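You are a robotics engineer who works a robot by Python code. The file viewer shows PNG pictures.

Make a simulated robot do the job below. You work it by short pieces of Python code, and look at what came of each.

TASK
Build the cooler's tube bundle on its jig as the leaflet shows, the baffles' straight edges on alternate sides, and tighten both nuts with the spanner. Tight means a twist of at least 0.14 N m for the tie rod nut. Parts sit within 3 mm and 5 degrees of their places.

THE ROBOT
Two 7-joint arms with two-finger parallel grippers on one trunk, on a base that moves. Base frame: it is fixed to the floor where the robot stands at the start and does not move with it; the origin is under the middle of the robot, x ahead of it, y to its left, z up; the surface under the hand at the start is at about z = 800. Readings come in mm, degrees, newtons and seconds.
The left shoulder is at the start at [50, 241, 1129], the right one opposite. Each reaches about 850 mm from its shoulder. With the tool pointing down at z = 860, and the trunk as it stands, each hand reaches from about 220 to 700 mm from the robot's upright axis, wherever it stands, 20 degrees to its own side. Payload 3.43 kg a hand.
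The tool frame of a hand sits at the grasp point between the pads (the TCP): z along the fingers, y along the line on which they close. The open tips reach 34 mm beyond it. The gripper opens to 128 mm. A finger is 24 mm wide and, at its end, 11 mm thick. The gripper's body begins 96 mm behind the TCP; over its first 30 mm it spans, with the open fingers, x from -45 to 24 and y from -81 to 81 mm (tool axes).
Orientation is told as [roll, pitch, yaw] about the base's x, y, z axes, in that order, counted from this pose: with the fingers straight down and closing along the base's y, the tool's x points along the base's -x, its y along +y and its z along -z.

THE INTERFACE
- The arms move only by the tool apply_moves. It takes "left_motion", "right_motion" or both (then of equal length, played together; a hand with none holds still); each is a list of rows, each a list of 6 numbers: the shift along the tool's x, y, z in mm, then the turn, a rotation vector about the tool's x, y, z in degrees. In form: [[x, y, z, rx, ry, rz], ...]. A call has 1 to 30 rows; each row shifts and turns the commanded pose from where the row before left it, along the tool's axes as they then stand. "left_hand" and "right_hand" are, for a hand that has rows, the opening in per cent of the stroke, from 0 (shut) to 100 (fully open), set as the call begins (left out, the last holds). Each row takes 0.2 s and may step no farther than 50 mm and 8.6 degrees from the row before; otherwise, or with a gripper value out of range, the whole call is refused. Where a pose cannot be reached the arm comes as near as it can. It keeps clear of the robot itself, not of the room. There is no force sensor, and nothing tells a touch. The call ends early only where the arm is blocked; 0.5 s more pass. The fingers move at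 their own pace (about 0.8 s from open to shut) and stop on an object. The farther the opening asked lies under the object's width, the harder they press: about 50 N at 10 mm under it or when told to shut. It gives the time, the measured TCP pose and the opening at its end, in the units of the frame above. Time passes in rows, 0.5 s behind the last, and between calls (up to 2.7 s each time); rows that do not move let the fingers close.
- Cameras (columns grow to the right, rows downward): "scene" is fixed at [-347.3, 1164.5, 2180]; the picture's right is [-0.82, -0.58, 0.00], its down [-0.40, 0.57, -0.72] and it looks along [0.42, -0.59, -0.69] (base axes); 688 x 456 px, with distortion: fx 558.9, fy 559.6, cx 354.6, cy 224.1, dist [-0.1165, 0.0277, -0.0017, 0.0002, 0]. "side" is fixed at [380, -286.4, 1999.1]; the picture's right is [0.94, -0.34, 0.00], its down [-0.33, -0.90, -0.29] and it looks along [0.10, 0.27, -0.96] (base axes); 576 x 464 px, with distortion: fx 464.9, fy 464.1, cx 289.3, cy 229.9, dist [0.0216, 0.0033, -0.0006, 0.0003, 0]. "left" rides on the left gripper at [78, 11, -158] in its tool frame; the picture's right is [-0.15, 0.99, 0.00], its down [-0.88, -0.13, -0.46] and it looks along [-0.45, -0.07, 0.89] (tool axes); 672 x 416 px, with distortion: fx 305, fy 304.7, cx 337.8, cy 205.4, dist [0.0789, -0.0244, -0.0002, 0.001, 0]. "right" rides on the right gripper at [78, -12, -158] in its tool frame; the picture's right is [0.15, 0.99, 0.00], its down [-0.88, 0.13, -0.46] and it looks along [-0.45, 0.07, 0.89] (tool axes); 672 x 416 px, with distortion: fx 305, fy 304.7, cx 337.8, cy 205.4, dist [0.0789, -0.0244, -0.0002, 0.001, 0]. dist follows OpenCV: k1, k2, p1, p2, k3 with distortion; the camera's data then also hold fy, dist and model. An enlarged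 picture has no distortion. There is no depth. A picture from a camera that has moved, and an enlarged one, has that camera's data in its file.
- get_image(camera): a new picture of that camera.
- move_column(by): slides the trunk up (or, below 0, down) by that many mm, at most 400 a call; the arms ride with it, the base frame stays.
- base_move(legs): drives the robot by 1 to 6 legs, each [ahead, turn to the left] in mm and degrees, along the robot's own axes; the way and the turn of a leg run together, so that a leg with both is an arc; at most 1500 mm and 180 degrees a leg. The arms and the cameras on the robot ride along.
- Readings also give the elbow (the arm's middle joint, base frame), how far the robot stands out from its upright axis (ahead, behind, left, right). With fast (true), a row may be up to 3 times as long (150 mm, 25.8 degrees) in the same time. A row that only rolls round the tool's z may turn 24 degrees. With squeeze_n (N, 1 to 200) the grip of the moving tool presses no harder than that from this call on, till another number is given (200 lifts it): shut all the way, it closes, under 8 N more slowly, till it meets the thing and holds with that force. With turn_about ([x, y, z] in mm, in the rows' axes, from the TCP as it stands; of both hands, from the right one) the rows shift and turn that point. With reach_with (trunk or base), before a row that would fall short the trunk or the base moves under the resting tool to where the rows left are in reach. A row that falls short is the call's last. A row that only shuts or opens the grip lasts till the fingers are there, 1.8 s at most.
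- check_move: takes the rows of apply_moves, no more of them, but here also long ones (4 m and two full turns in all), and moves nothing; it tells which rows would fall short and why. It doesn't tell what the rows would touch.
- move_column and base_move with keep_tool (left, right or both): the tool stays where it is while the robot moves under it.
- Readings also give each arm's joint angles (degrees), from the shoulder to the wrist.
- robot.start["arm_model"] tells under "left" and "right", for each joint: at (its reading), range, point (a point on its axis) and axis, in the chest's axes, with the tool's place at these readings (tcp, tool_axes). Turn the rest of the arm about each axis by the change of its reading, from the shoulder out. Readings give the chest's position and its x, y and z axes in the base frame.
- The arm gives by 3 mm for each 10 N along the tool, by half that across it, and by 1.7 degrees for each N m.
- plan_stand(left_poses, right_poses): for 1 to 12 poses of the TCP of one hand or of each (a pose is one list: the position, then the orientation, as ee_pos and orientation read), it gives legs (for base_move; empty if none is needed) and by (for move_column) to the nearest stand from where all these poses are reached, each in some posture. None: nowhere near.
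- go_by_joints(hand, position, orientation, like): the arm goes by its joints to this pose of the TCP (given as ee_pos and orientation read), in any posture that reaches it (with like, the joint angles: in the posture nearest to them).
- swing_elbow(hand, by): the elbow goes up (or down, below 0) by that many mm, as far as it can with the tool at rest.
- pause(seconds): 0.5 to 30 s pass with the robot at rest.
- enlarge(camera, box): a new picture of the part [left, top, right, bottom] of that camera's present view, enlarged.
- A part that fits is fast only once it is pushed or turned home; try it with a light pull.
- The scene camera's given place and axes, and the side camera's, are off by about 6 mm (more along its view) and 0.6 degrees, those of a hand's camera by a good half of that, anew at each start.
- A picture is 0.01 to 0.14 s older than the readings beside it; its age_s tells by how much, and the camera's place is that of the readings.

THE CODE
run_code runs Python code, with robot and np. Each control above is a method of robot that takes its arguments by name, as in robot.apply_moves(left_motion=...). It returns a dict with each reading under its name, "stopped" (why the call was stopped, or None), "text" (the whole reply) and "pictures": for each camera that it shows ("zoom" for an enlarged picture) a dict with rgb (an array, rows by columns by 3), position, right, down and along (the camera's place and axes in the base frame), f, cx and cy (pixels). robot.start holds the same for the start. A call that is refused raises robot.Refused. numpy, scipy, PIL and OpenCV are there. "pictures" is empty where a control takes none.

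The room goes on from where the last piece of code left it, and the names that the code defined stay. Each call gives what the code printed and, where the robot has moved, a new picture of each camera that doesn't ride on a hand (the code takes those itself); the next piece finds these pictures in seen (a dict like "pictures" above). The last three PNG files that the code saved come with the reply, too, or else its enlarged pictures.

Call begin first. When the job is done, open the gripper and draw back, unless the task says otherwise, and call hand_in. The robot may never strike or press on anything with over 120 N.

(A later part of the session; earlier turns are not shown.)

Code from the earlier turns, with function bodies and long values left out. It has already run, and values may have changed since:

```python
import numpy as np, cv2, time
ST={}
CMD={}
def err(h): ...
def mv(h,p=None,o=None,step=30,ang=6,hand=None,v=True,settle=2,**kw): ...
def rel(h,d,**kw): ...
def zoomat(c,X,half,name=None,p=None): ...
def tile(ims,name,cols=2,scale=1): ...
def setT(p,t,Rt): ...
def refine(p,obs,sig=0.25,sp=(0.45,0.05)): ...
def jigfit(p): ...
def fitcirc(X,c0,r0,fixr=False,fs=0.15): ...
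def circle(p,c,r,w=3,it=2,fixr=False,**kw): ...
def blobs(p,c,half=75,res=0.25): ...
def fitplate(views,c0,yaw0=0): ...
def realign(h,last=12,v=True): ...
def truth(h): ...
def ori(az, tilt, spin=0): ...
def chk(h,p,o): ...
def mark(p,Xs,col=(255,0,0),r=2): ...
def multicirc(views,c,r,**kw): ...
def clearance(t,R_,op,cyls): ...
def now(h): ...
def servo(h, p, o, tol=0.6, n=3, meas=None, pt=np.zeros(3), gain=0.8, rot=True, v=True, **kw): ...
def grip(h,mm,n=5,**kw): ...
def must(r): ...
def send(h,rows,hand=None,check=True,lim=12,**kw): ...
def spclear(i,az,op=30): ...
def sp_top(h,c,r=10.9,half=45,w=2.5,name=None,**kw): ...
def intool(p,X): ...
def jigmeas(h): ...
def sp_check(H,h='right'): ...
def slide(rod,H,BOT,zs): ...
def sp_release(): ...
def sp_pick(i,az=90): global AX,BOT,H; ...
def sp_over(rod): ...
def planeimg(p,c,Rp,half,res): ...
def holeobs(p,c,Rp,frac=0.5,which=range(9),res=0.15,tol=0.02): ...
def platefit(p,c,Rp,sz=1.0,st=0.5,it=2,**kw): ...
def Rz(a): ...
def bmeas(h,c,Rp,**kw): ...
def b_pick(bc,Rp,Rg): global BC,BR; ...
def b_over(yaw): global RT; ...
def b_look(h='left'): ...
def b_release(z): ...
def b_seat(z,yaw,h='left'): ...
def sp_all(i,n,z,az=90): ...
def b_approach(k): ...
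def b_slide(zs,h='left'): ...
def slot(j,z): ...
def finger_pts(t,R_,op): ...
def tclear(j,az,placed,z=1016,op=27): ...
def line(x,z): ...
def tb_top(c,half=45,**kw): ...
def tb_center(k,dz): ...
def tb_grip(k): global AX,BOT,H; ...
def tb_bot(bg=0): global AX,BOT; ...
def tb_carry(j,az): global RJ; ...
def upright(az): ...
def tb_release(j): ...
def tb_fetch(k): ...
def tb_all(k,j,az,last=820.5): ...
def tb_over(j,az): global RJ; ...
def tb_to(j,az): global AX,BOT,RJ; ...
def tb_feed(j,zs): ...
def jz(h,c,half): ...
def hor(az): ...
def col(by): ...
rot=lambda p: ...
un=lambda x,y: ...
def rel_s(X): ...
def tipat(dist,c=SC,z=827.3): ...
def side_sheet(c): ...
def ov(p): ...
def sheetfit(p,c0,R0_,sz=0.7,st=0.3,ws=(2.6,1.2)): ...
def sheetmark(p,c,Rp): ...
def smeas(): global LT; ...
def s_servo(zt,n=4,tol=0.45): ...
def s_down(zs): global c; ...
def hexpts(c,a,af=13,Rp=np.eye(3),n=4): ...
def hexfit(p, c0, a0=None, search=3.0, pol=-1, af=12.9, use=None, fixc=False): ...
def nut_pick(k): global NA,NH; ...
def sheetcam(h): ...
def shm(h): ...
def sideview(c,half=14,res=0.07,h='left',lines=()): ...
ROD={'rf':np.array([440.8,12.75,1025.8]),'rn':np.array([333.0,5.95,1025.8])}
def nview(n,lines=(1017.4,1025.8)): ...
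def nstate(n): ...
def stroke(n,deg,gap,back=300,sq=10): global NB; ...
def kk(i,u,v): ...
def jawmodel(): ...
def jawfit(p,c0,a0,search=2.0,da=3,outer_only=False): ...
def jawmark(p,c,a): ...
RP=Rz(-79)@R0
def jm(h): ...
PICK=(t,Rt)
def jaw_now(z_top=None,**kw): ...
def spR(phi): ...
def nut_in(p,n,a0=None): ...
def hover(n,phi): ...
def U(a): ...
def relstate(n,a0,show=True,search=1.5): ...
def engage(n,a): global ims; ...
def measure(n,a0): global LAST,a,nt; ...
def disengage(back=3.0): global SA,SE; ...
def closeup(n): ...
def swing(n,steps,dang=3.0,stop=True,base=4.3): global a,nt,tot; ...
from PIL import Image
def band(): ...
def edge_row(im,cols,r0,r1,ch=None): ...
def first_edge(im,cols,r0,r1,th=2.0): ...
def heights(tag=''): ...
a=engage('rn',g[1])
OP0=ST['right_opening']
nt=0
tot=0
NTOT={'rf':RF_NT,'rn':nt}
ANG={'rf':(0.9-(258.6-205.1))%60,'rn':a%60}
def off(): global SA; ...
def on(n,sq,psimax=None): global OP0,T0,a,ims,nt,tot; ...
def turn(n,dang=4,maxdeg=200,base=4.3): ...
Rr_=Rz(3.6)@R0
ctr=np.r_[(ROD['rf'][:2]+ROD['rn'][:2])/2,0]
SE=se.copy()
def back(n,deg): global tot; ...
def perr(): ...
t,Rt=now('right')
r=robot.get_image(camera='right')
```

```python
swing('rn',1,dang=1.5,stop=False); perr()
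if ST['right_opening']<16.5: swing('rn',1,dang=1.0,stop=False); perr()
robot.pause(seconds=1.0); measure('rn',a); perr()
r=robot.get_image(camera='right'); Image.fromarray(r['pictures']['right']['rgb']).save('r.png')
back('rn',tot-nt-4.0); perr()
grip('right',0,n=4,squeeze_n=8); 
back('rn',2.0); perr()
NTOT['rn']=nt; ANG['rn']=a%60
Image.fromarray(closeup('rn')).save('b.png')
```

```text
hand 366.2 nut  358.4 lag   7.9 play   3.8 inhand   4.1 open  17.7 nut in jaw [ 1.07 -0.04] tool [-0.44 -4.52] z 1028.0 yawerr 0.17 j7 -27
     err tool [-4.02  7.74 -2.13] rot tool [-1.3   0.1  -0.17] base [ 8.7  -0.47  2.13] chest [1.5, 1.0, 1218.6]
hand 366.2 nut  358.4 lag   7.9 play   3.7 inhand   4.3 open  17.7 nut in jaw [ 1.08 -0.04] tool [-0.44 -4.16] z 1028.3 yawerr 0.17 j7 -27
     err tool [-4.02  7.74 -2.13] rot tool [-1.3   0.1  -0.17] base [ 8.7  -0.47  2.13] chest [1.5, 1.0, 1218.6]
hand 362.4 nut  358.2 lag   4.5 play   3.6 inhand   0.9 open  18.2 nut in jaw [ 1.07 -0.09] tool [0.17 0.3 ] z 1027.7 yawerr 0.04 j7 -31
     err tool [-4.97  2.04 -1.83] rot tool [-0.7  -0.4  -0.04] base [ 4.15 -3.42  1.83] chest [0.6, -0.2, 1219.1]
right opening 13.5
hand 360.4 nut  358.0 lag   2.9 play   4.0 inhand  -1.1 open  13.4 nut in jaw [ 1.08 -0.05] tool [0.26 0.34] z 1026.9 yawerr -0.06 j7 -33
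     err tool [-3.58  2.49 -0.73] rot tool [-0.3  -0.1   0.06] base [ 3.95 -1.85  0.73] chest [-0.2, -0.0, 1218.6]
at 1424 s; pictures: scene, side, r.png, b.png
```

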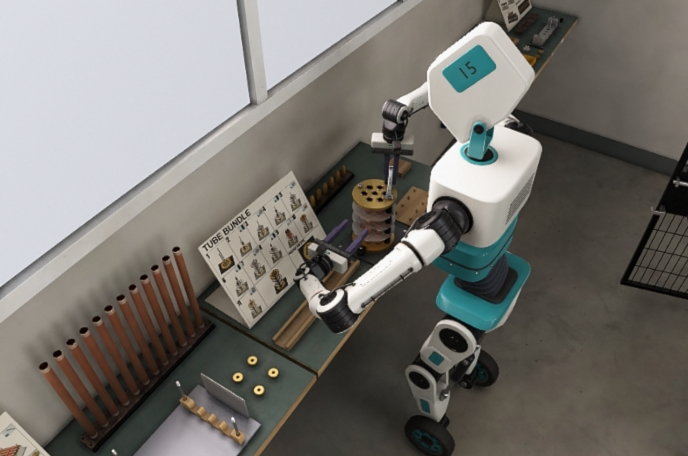

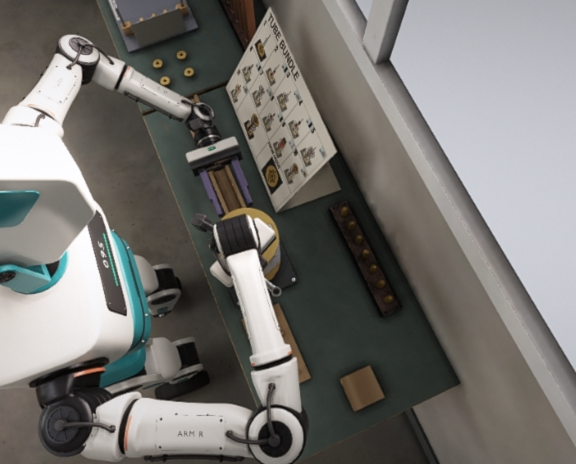

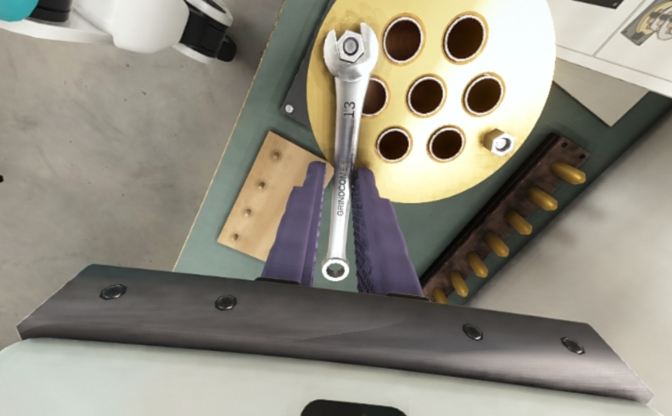

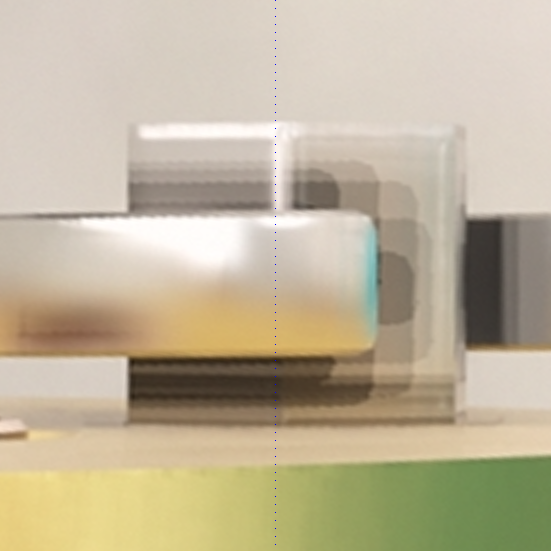

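```python
grip('right',0,n=4,squeeze_n=30); measure('rn',a); perr()
t,Rt=now('right'); print(t)
Image.fromarray(sideview(t+Rt@np.array([0,0,30.]),half=25,res=0.07)).save('a.png')
p=zoomat('left',t+Rt@np.array([0,0,28.]),70); Image.fromarray(p['rgb']).save('b.png')
r=robot.get_image(camera='right'); Image.fromarray(r['pictures']['right']['rgb']).save('r.png')
```

```text
right opening 12.7
hand 360.4 nut  358.0 lag   2.9 play   3.9 inhand  -1.0 open  12.7 nut in jaw [ 1.12 -0.03] tool [0.27 0.36] z 1026.8 yawerr -0.06 j7 -33
     err tool [-3.58  2.49 -0.63] rot tool [-0.5  -0.2   0.06] base [ 3.95 -1.85  0.63] chest [-0.1, -0.0, 1218.6]
[ 375.18  -61.89 1054.15]
at 1425 s; pictures: scene, side, a.png, b.png, r.png
```

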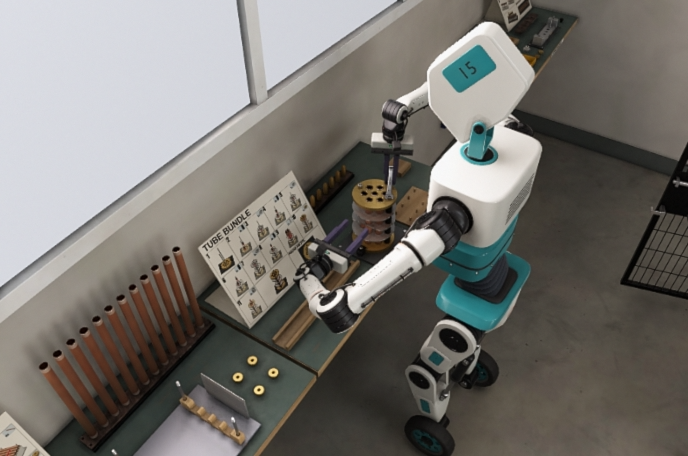

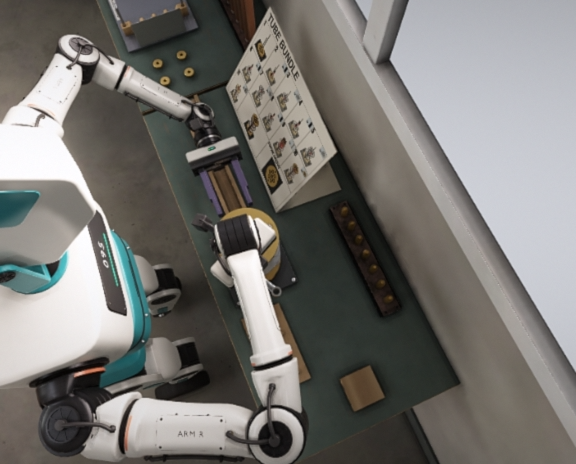

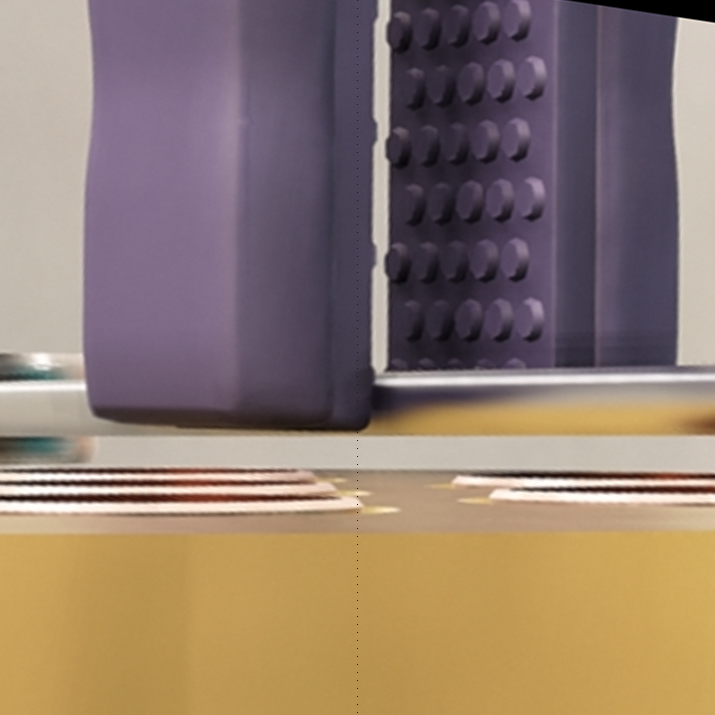

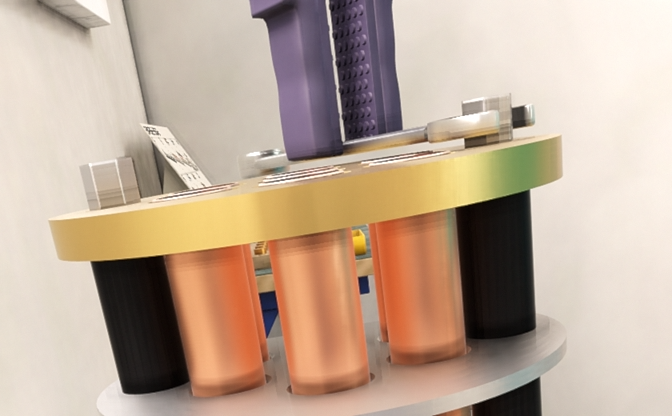

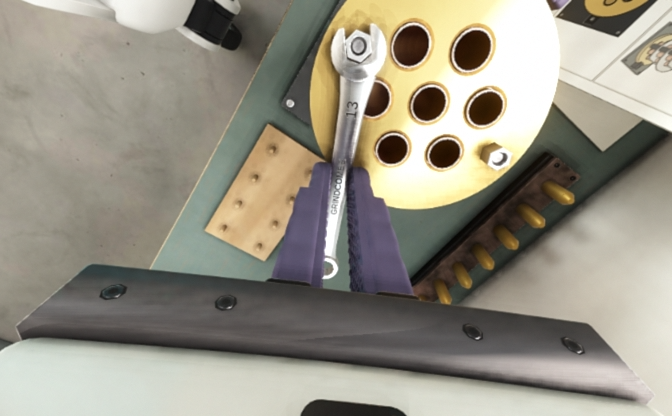

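```python
back('rn',2.0); perr()
disengage(back=0.5); SA=15.5
mv('right',ctr+[3,0,1085],Rr_,step=20)
servo('right',ctr+[3,0,1068.5],Rr_)
print(now('right')[0])
tile([sideview(np.r_[ROD[n][:2],1030],half=11,res=0.04) for n in ('rf','rn')],'b.png',2,1)
r=robot.get_image(camera='right'); Image.fromarray(r['pictures']['right']['rgb']).save('r.png')
```

```text
hand 358.4 nut  358.1 lag   1.1 play   2.2 inhand  -1.2 open  12.7 nut in jaw [ 1.16 -0.09] tool [0.28 0.34] z 1026.8 yawerr -0.36 j7 -35
     err tool [-3.26  1.14 -0.83] rot tool [-0.2  -0.2   0.36] base [ 2.7  -2.16  0.83] chest [-0.2, -0.1, 1218.6]
right opening 12.6
in hand [-0.66  0.06  0.  ] -0.4094719767785193 3.73 12.6
right cmd [ 389.9     9.35 1085.  ] [-0.   0.   3.6] err [ 2.9  -2.65  0.7 ] [ 0.01 -0.1   0.3 ] open 12.6 q [ 99  12 -81  97 -80  99 -98]
right servo 2 err [ 0.24 -0.34 -0.06] [ 0.06 -0.08 -0.17] q [ 97  12 -82  98 -82  98 -96]
[ 390.14    9.01 1068.44]
at 1435 s; pictures: scene, side, b.png, r.png
```

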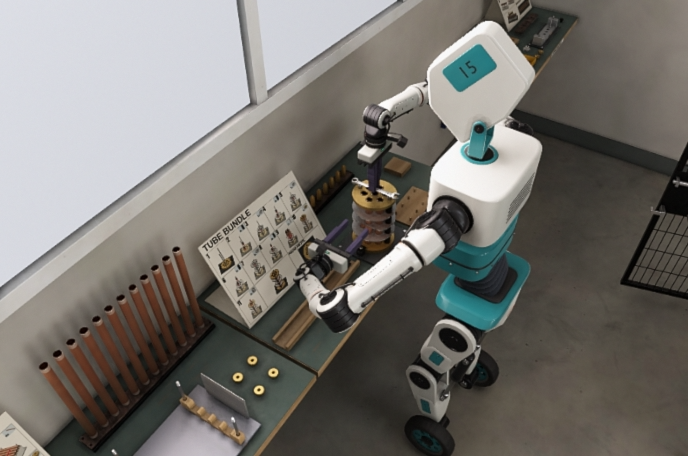

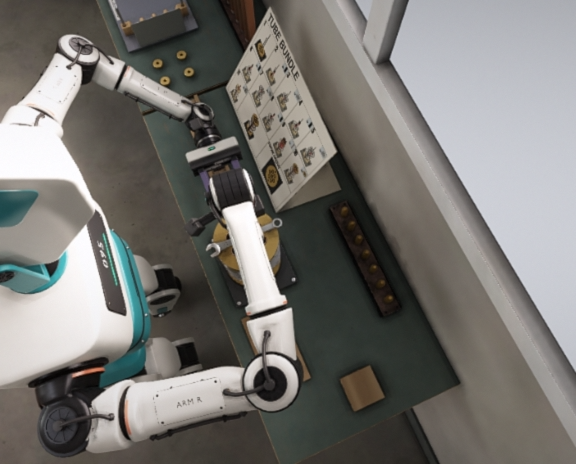

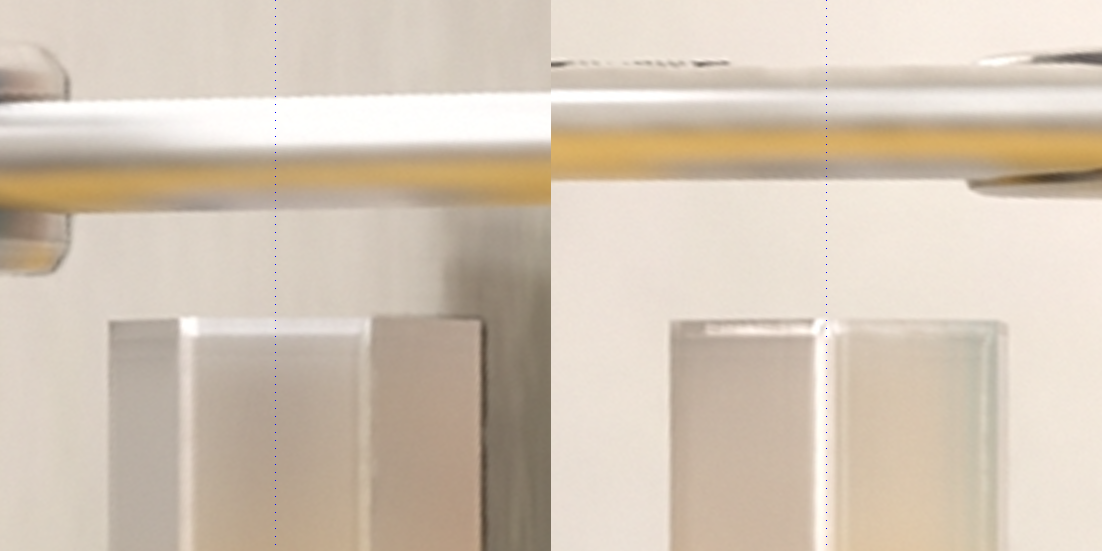

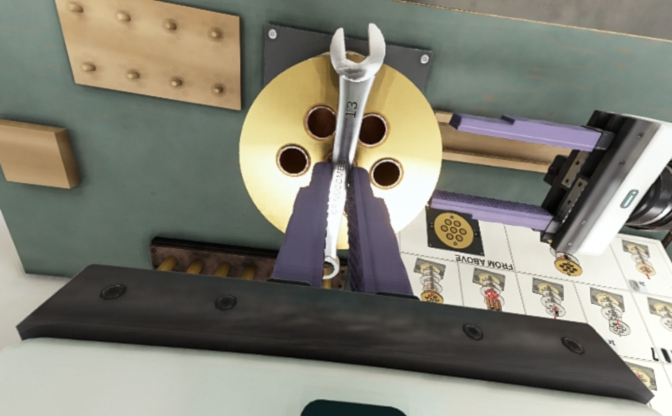

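```python
rel('right',[0,0,16],step=5,v=False)
SE=np.array([SE[0],SE[1],29.5]); p,f,se,sa=jaw_now(); print(se,sa,f[2]); SE=se.copy()
HZ=1026.3; NT={'rf':1028.5,'rn':1028.5}
on('rf',10.0,psimax=-110); perr()
Image.fromarray(closeup('rf')).save('b.png')
```

```text
[78.92 -2.5  29.5 ] 15.42471836478208 4.43
right cmd [ 393.6   -50.55 1084.5 ] [   0.     -0.   -128.53] err [ 2.   -3.45  0.8 ] [ 0.02 -0.14  0.33] open 12.6 q [106  24 -89 104 -74  93  30]
jaw (array([ 442.82,    7.92, 1041.01]), np.float64(67.07093306728578), np.float64(4.38)) [ 0.04 -0.13 -0.  ] -0.20024732689407188 nut [   0.02   -0.47 1028.5 ] (np.float64(37.401468802632735), np.float64(3.06))
nut angle vs expected 0.4274944925003439
nut in jaw [3.23 3.54] dang 0.43 nut ang 37.48 head z 1041.0 in-hand [ 0.05 -0.12] -0.22 open 12.6 q 4.39 3.1
nut in jaw [18.21  0.59] dang 1.93 nut ang 39.2 head z 1026.1 in-hand [ 0.02 -0.14] 0.04 open 12.6 q 4.58 2.12
nut in jaw [18.16  0.56] dang 1.51 nut ang 38.67 head z 1026.3 in-hand [ 0.02 -0.15] -0.08 open 12.6 q 4.55 2.11
nut in jaw [12.69  0.03] dang 0.72 nut ang 37.59 head z 1025.8 in-hand [ 0.01 -0.16] -0.37 open 12.6 q 4.46 3.5
nut in jaw [8.86 0.18] dang 1.5 nut ang 37.51 head z 1025.1 in-hand [ 0.02 -0.14] -1.52 open 12.6 q 4.43 4.56
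nut in jaw [ 5.31 -0.31] dang -1.03 nut ang 37.68 head z 1027.6 in-hand [-0.01 -0.21] 1.22 open 12.6 q 4.4 4.52
nut in jaw [ 2.33 -0.08] dang -2.93 nut ang 37.47 head z 1027.1 in-hand [ 0.   -0.28] 2.75 open 12.6 q 4.29 4.79
nut in jaw [ 0.94 -0.17] dang -1.83 nut ang 37.6 head z 1026.7 in-hand [ 0.02 -0.27] 1.77 open 12.6 q 4.39 4.81
right opening 13.0
hand 348.4 nut  348.3 lag  -0.0 play  -2.1 inhand   2.1 open  13.0 nut in jaw [ 0.94 -0.09] tool [ 0.94 -0.52] z 1026.6 yawerr 0.30 j7 30
     err tool [-0.84  5.36 -0.8 ] rot tool [-0.1 -0.1 -0.3] base [ 3.7  -3.97  0.8 ] chest [-0.2, -1.1, 1224.4]
at 1452 s; pictures: scene, side, b.png
```

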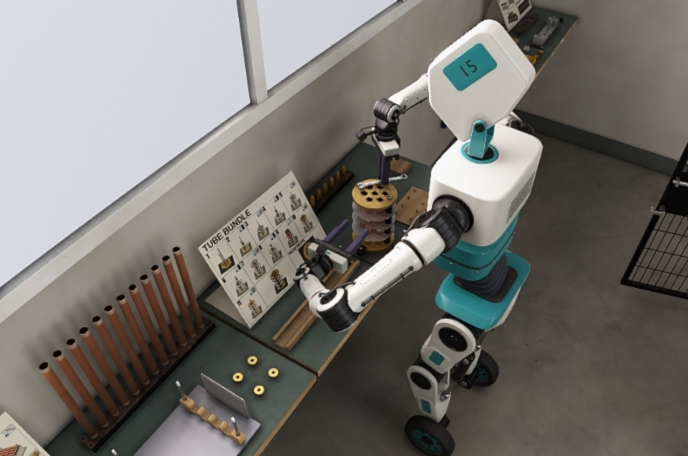

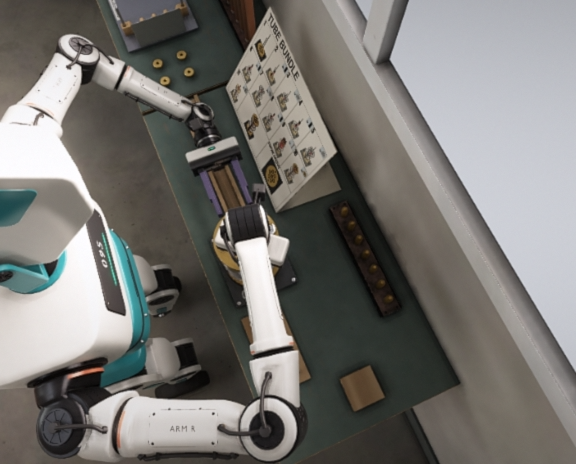

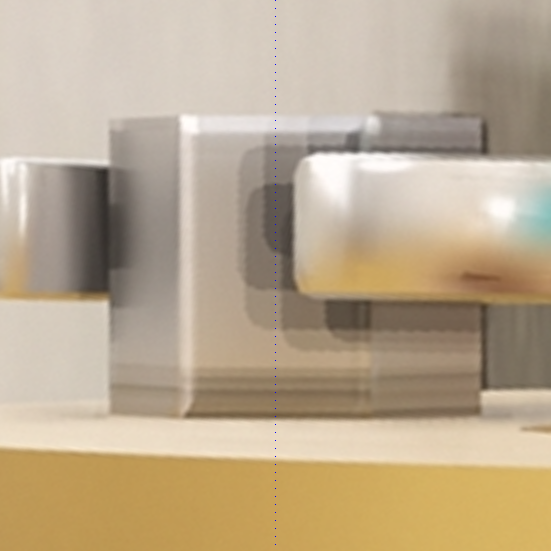

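```python
def ey(): return (CMD['right'][1].T@err('right')[0])[1]
e0=ey()
for i in range(12):
    swing('rf',1,dang=1.0,stop=False); perr()
    if (ey()-e0>4.5 and tot-nt>5.5) or ST['right_opening']>OP0+1.2: break
robot.pause(seconds=1.0); measure('rf',a); perr()
```

```text
hand 349.4 nut  348.5 lag   1.0 play  -1.5 inhand   2.5 open  13.0 nut in jaw [ 0.96 -0.12] tool [ 0.92 -0.49] z 1026.1 yawerr 0.10 j7 32
     err tool [ 0.02  5.42 -0.4 ] rot tool [-0.2 -0.4 -0.1] base [ 4.22 -3.4   0.4 ] chest [-0.3, -1.1, 1224.4]
hand 350.4 nut  348.6 lag   1.9 play  -0.5 inhand   2.4 open  13.0 nut in jaw [ 0.97 -0.16] tool [ 0.96 -0.44] z 1026.3 yawerr 0.10 j7 33
     err tool [-0.54  4.41 -0.3 ] rot tool [-0.4  0.  -0.1] base [ 3.03 -3.25  0.3 ] chest [-0.1, -1.0, 1224.5]
hand 351.4 nut  348.6 lag   2.6 play  -0.3 inhand   2.9 open  13.1 nut in jaw [ 0.97 -0.14] tool [ 0.92 -0.64] z 1026.1 yawerr 0.50 j7 34
     err tool [-0.35  5.11 -0.5 ] rot tool [-0.2  0.  -0.5] base [ 3.62 -3.62  0.5 ] chest [-0.1, -1.2, 1224.4]
hand 352.4 nut  349.4 lag   3.0 play  -0.2 inhand   3.2 open  13.1 nut in jaw [ 0.96 -0.14] tool [ 0.9  -0.98] z 1025.9 yawerr 0.20 j7 36
     err tool [-0.17  4.74  1.1 ] rot tool [-0.3  0.1 -0.2] base [ 3.4 -3.3 -1.1] chest [0.1, -1.3, 1224.4]
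hand 353.4 nut  349.4 lag   3.8 play  -0.1 inhand   3.8 open  12.7 nut in jaw [ 0.95 -0.13] tool [ 0.79 -1.85] z 1025.6 yawerr 0.40 j7 36
     err tool [-0.   6.2  1.2] rot tool [-0.3  0.1 -0.4] base [ 4.52 -4.24 -1.2 ] chest [0.3, -1.3, 1224.4]
hand 354.4 nut  349.4 lag   4.3 play   0.0 inhand   4.3 open  12.8 nut in jaw [ 1.   -0.12] tool [ 0.74 -2.41] z 1025.5 yawerr 0.89 j7 38
     err tool [0.21 7.66 1.3 ] rot tool [-0.8   0.31 -0.89] base [ 5.65 -5.18 -1.3 ] chest [0.6, -1.4, 1224.4]
hand 355.4 nut  349.4 lag   5.4 play   0.2 inhand   5.2 open  13.7 nut in jaw [ 0.97 -0.16] tool [ 0.52 -3.71] z 1026.5 yawerr 0.80 j7 39
     err tool [ 0.66  8.49 -0.1 ] rot tool [-1.1   0.01 -0.8 ] base [ 6.45 -5.55  0.1 ] chest [1.9, -0.9, 1223.6]
hand 356.4 nut  349.4 lag   6.5 play   0.4 inhand   6.0 open  14.3 nut in jaw [ 0.94 -0.16] tool [ 0.24 -5.14] z 1026.2 yawerr 0.69 j7 40
     err tool [ 1.   10.15 -0.  ] rot tool [-1.3   0.21 -0.69] base [ 7.75 -6.62  0.  ] chest [2.3, -1.2, 1223.6]
hand 356.4 nut  349.4 lag   6.5 play   0.3 inhand   6.2 open  14.3 nut in jaw [ 0.96 -0.15] tool [ 0.23 -5.24] z 1026.2 yawerr 0.69 j7 40
     err tool [ 1.   10.15 -0.  ] rot tool [-1.3   0.21 -0.69] base [ 7.75 -6.62  0.  ] chest [2.3, -1.2, 1223.6]
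at 1459 s; pictures: scene, side, 4759_zoom.png, 4763_zoom.png, 4767_zoom.png
```

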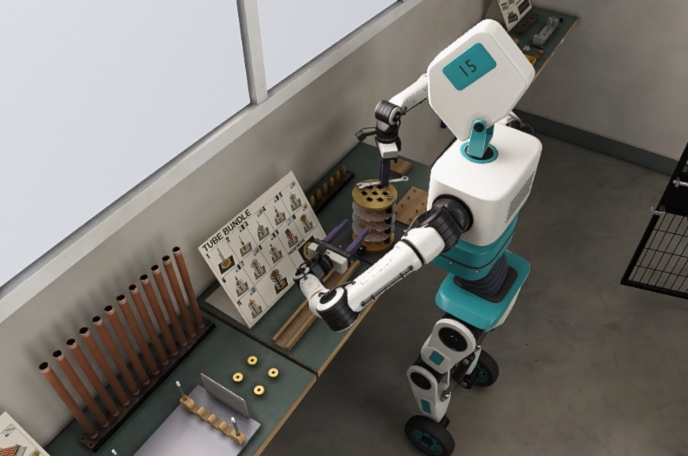

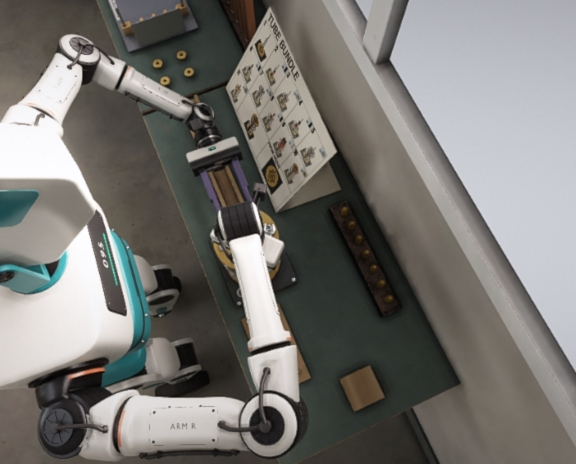

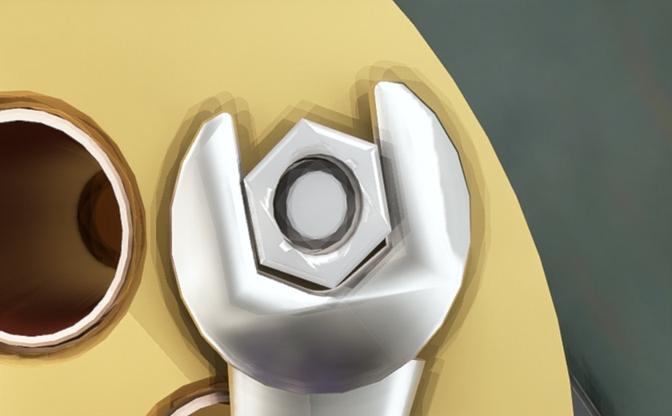

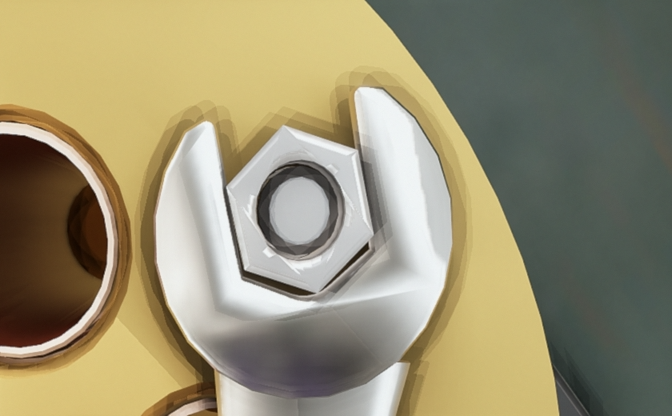

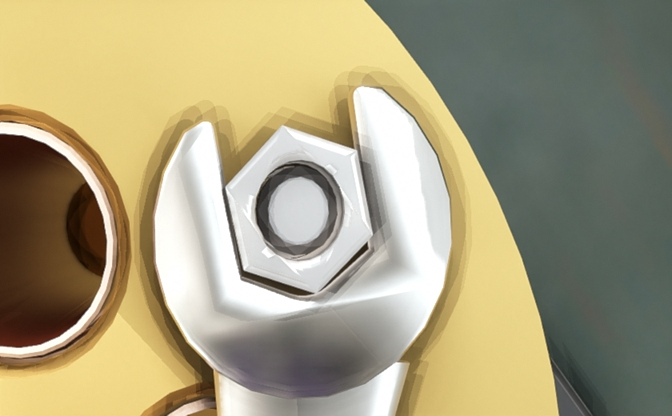

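```python
C=[closeup('rf')]
for i in range(6):
    back('rf',1.0)
    if i==2: grip('right',0,n=4,squeeze_n=30); measure('rf',a)
    if i in(2,5): C.append(closeup('rf'))
perr()
tile([c[80:200] for c in C],'b.png',1,2)
```

```text
hand 355.4 nut  349.5 lag   5.8 play   0.3 inhand   5.5 open  14.0 nut in jaw [ 0.92 -0.16] tool [ 0.42 -4.2 ] z 1026.1 yawerr 0.39 j7 40
hand 354.4 nut  349.4 lag   4.9 play   0.1 inhand   4.8 open  13.4 nut in jaw [ 0.94 -0.17] tool [ 0.57 -3.09] z 1026.4 yawerr 0.30 j7 38
hand 353.4 nut  349.1 lag   4.4 play   0.5 inhand   3.9 open  13.4 nut in jaw [ 0.97 -0.14] tool [ 0.69 -2.14] z 1026.1 yawerr 0.20 j7 37
right opening 12.4
hand 353.4 nut  349.4 lag   3.7 play  -0.0 inhand   3.7 open  12.4 nut in jaw [ 1.01 -0.16] tool [ 0.81 -1.55] z 1026.2 yawerr 0.40 j7 37
hand 352.4 nut  349.8 lag   2.9 play  -0.6 inhand   3.4 open  12.3 nut in jaw [ 0.99 -0.13] tool [ 0.86 -1.07] z 1025.7 yawerr -0.10 j7 36
hand 351.4 nut  349.5 lag   2.5 play  -0.4 inhand   2.9 open  12.3 nut in jaw [ 0.99 -0.15] tool [ 0.92 -0.57] z 1026.2 yawerr -0.30 j7 35
hand 350.4 nut  349.4 lag   1.5 play  -1.1 inhand   2.7 open  12.3 nut in jaw [ 0.97 -0.15] tool [ 0.94 -0.38] z 1026.2 yawerr -0.40 j7 34
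     err tool [-1.04  4.54  0.2 ] rot tool [-0.4 -0.1  0.4] base [ 2.8  -3.72 -0.2 ] chest [0.0, -1.1, 1222.8]
at 1464 s; pictures: scene, side, b.png
```

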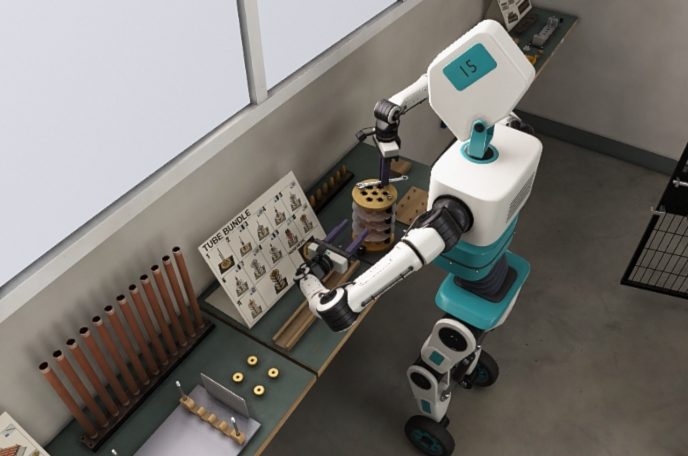

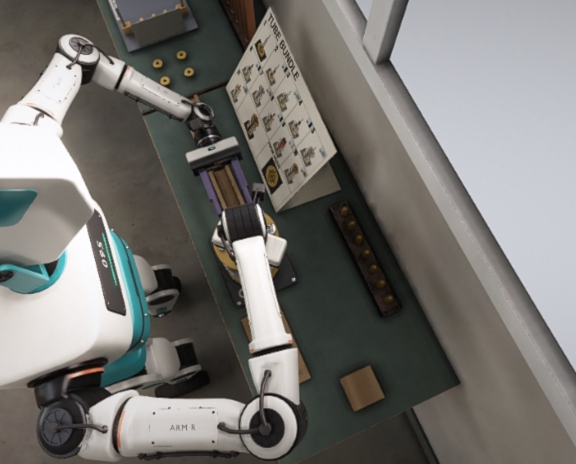

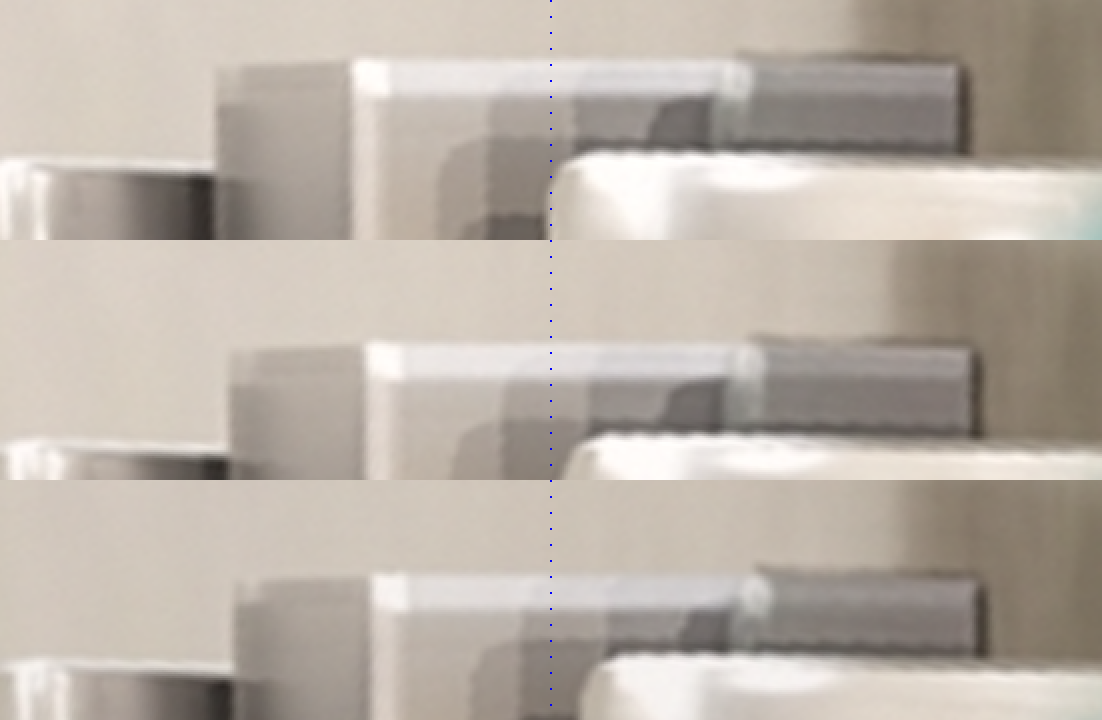

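```python
rel('right',[0,0,6],step=1.0,v=False); measure('rf',a); C.append(closeup('rf'))
rel('right',[0,0,9],step=1.5,v=False)
p,f,se,sa=jaw_now(); g=nut_in(p,'rf',a); print(g,a,se-SE,sa-SA,ST['right_opening'])
C.append(closeup('rf'))
tile([c[80:200] for c in (C[0],C[2],C[3],C[4])],'b.png',1,2)
Image.fromarray(p['rgb']).save('a.png')
```

```text
hand 350.4 nut  349.1 lag   1.7 play   2.0 inhand  -0.2 open  12.3 nut in jaw [1.01 0.29] tool [ 0.95 -0.62] z 1031.1 yawerr -0.20 j7 33
(array([ 441.12,   12.66, 1028.5 ]), np.float64(35.0281374399111), np.float64(3.18)) 36.94169417085662 [-0.03 -0.07  0.  ] -0.22371759597714913 12.3
at 1467 s; pictures: scene, side, b.png, a.png
```

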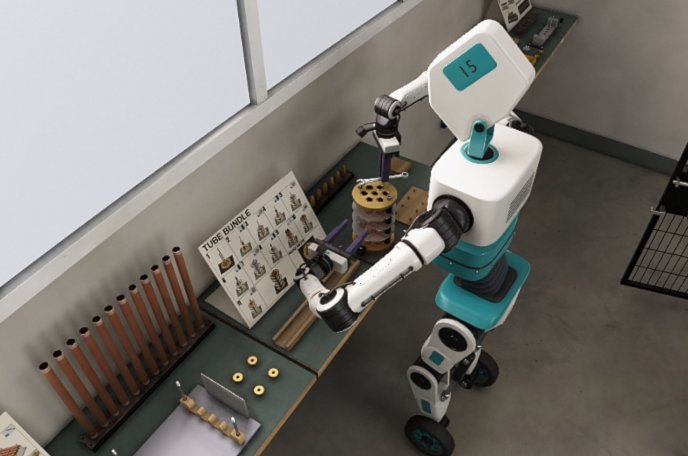

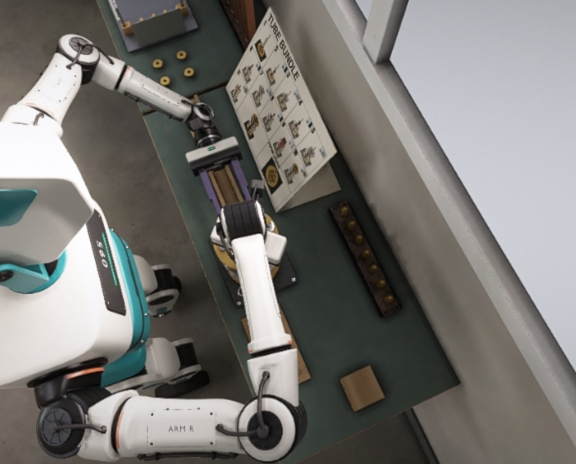

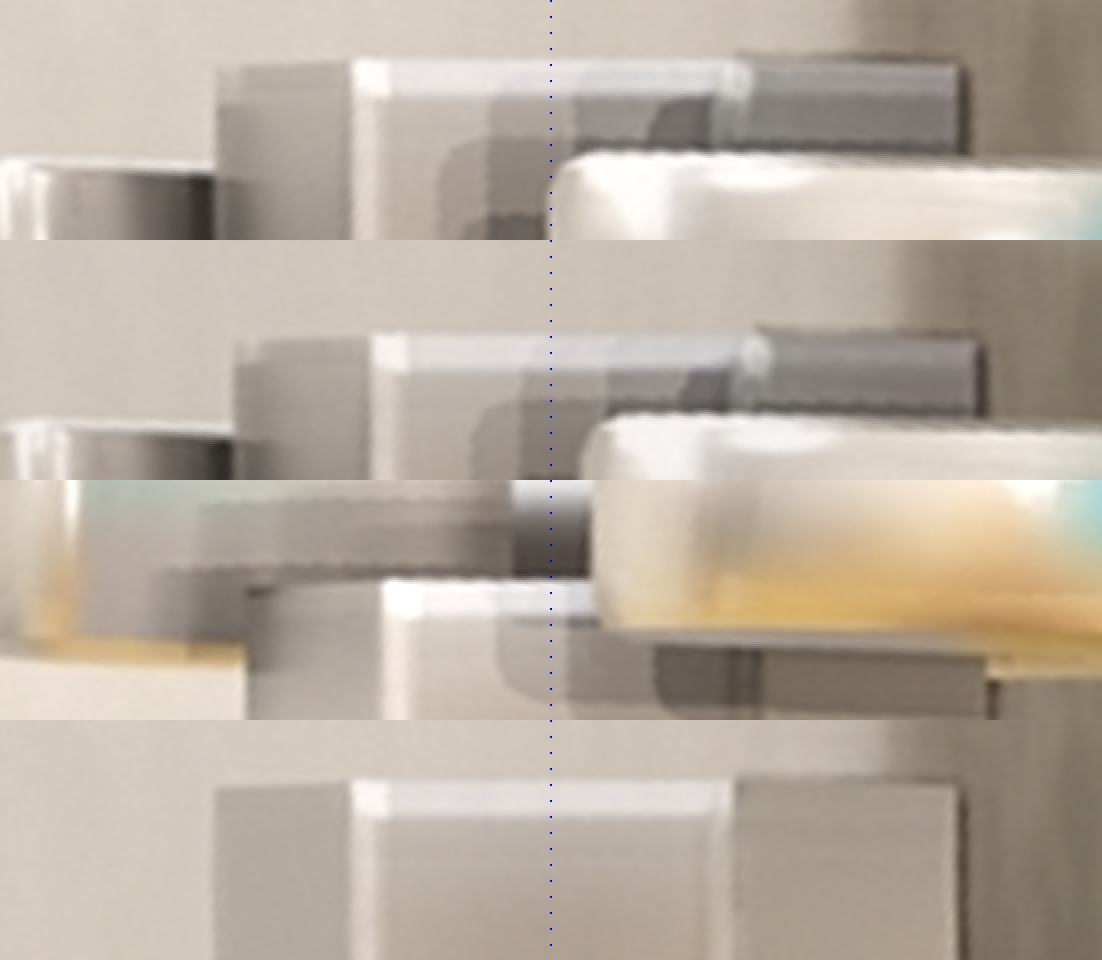

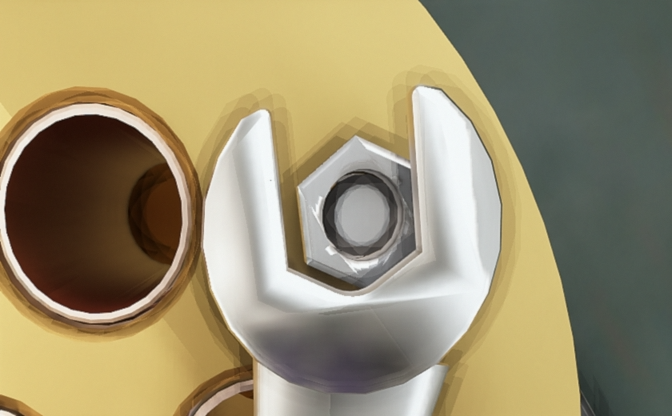

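```python
NTOT['rf']=349.4; ANG['rf']=36.6
rel('right',[0,0,14],step=5,v=False)
on('rn',10.0); perr()
D=[closeup('rn')]
e0=ey()
for i in range(12):
    swing('rn',1,dang=1.0,stop=False); perr()
    if (ey()-e0>4.5 and tot-nt>5.5) or ST['right_opening']>OP0+1.2: break
robot.pause(seconds=1.0); measure('rn',a); perr()
D.append(closeup('rn')); tile([c[80:200] for c in D],'b.png',1,2)
```

```text
right cmd [ 378.05  -58.89 1084.5 ] [ -0.     0.   -57.02] err [ 3.15 -1.31  0.1 ] [-0.17 -0.47  0.02] open 12.3 q [101  25 -84 108 -78  97 -38]
jaw (array([ 338.81,    1.89, 1040.08]), np.float64(138.16574694670865), np.float64(3.98)) [-0.02 -0.1  -0.  ] -0.14955183147463913 nut [  -0.27   -0.24 1028.5 ] (np.float64(48.63353029144672), np.float64(3.84))
nut angle vs expected 0.15584367621558215
nut in jaw [7.08 1.19] dang 0.36 nut ang 48.65 head z 1040.1 in-hand [-0.01 -0.1 ] -0.02 open 12.3 q 3.99 3.86
nut in jaw [17.22 -0.17] dang -0.16 nut ang 48.42 head z 1027.2 in-hand [-0.01 -0.12] -0.25 open 12.3 q 4.21 2.84
nut in jaw [17.39 -0.15] dang -0.57 nut ang 48.06 head z 1027.0 in-hand [-0.02 -0.12] -0.25 open 12.3 q 4.21 2.79
nut in jaw [14.58  0.44] dang -0.22 nut ang 48.43 head z 1025.8 in-hand [-0.02 -0.15] -0.2 open 12.3 q 4.21 3.23
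nut in jaw [ 9.36 -0.11] dang -0.8 nut ang 48.62 head z 1027.6 in-hand [-0.04 -0.17] 0.54 open 12.3 q 4.27 4.76
nut in jaw [4.8  0.03] dang 1.49 nut ang 48.41 head z 1026.2 in-hand [-0.03 -0.1 ] -1.78 open 12.3 q 4.0 4.71
nut in jaw [ 2.69 -0.16] dang 0.14 nut ang 48.5 head z 1026.5 in-hand [-0.03 -0.15] -0.23 open 12.3 q 4.27 4.96
nut in jaw [1.11 0.07] dang 0.43 nut ang 48.52 head z 1025.9 in-hand [-0.1 -0.1] -0.6 open 12.3 q 4.0 5.15
right opening 12.9
hand 357.9 nut  358.1 lag  -0.3 play   0.2 inhand  -0.5 open  12.9 nut in jaw [1.11 0.1 ] tool [ 0.93 -0.49] z 1025.7 yawerr -0.24 j7 -37
     err tool [-5.77  1.34 -0.78] rot tool [-0.2  -0.3   0.24] base [ 4.29 -4.08  0.78] chest [0.0, -1.1, 1222.6]
hand 358.9 nut  358.3 lag   0.1 play   0.7 inhand  -0.6 open  13.0 nut in jaw [1.13 0.11] tool [ 0.91 -0.43] z 1024.9 yawerr 0.26 j7 -36
     err tool [-5.77  2.42  0.22] rot tool [-0.2  -0.4  -0.26] base [ 5.14 -3.58 -0.22] chest [0.0, -1.1, 1222.7]
hand 359.9 nut  358.1 lag   1.6 play   2.2 inhand  -0.7 open  13.0 nut in jaw [1.09 0.05] tool [ 0.95 -0.25] z 1025.7 yawerr -0.04 j7 -35
     err tool [-4.7   0.99  0.22] rot tool [-0.1  -0.2   0.04] base [ 3.29 -3.5  -0.22] chest [0.2, -1.0, 1222.6]
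hand 360.9 nut  358.2 lag   2.1 play   2.6 inhand  -0.5 open  13.0 nut in jaw [1.08 0.05] tool [ 0.94 -0.25] z 1025.9 yawerr 0.36 j7 -34
     err tool [-4.    1.79  0.02] rot tool [-0.3  -0.3  -0.36] base [ 3.56 -2.55 -0.02] chest [0.1, -1.1, 1222.7]
hand 361.9 nut  358.1 lag   3.1 play   3.2 inhand  -0.1 open  13.0 nut in jaw [1.09 0.03] tool [ 0.88 -0.75] z 1025.7 yawerr 0.46 j7 -33
     err tool [-3.39  3.77  0.32] rot tool [-0.1  -0.2  -0.46] base [ 4.95 -1.11 -0.32] chest [0.5, -1.1, 1222.6]
hand 362.9 nut  358.2 lag   3.9 play   3.2 inhand   0.7 open  13.2 nut in jaw [1.07 0.02] tool [ 0.72 -1.84] z 1025.9 yawerr 0.46 j7 -32
     err tool [-3.16  4.82 -0.18] rot tool [-0.3  -0.3  -0.46] base [ 5.74 -0.49  0.18] chest [1.0, 0.7, 1222.7]
hand 363.9 nut  358.3 lag   4.5 play   3.2 inhand   1.3 open  13.3 nut in jaw [ 1.05 -0.01] tool [ 0.65 -2.38] z 1026.6 yawerr 0.86 j7 -32
     err tool [-4.32  6.52 -0.78] rot tool [-0.5  -0.2  -0.86] base [ 7.78 -0.84  0.78] chest [1.1, 0.8, 1222.7]
hand 363.9 nut  358.2 lag   4.5 play   3.2 inhand   1.3 open  13.3 nut in jaw [ 1.03 -0.02] tool [ 0.64 -2.41] z 1026.6 yawerr 0.86 j7 -32
     err tool [-4.32  6.52 -0.78] rot tool [-0.5  -0.2  -0.86] base [ 7.78 -0.84  0.78] chest [1.1, 0.8, 1222.7]
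at 1487 s; pictures: scene, side, b.png
```

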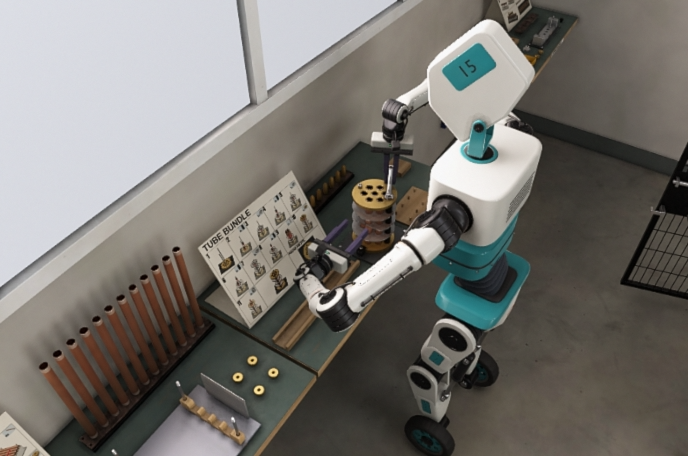

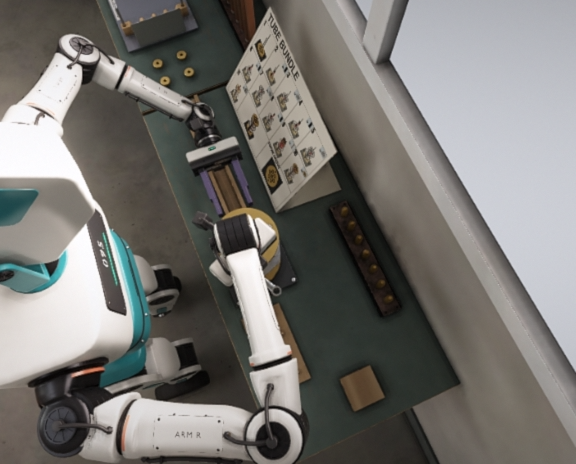

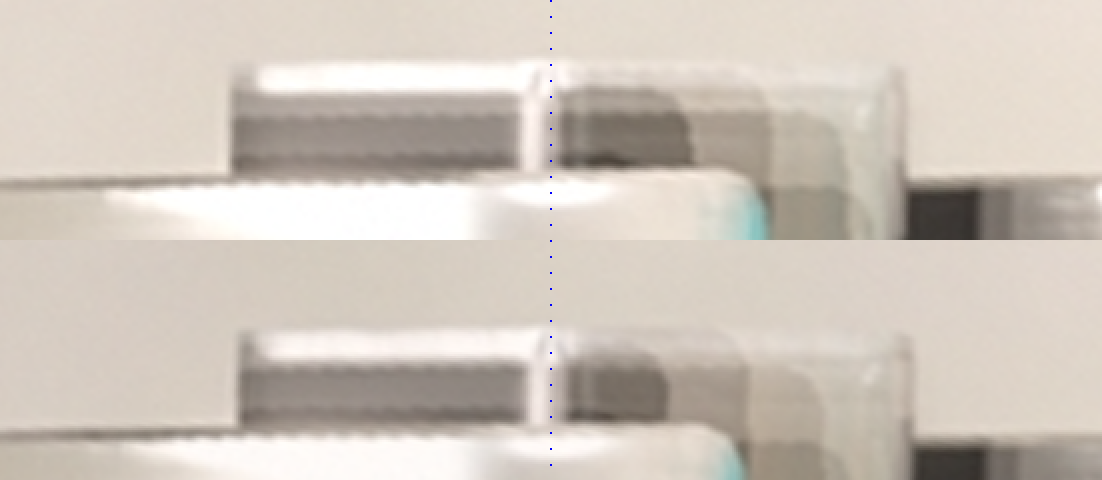

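```python
back('rn',2.0); grip('right',0,n=4,squeeze_n=30); back('rn',1.5); perr()
rel('right',[0,0,6],step=1.0,v=False); rel('right',[0,0,9],step=1.5,v=False); rel('right',[0,0,15],step=5,v=False)
p,f,se,sa=jaw_now(); print(se,sa,ST['right_opening']); SE=se.copy()
C.append(closeup('rf')); D.append(closeup('rn'))
tile([c[80:200] for c in (C[4],C[5],D[1],D[2])],'b.png',1,2)
print(PICK,RP, ST['right_ee_pos'])
r=robot.get_image(camera='right'); Image.fromarray(r['pictures']['right']['rgb']).save('r.png')
```

```text
hand 361.9 nut  358.1 lag   3.5 play   3.1 inhand   0.4 open  13.1 nut in jaw [ 1.03 -0.01] tool [ 0.79 -1.27] z 1026.7 yawerr 0.06 j7 -33
right opening 12.6
hand 360.4 nut  358.1 lag   2.2 play   2.5 inhand  -0.3 open  12.6 nut in jaw [1.04 0.01] tool [ 0.81 -0.53] z 1026.5 yawerr -0.24 j7 -35
     err tool [-5.22  2.43 -0.28] rot tool [ 0.   -0.2   0.24] base [ 4.76 -3.24  0.28] chest [-0.9, 0.3, 1222.9]
[79.14 -2.63 29.5 ] 18.30324644865658 12.6
(array([528.28, -29.26, 834.17]), array([[-0.19,  0.98,  0.  ],
       [ 0.98,  0.19,  0.  ],
       [ 0.  ,  0.  , -1.  ]])) [[-0.19  0.98  0.  ]
 [ 0.98  0.19  0.  ]
 [ 0.    0.   -1.  ]] [373.7, -62.4, 1085.8]
at 1494 s; pictures: scene, side, b.png, r.png
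```

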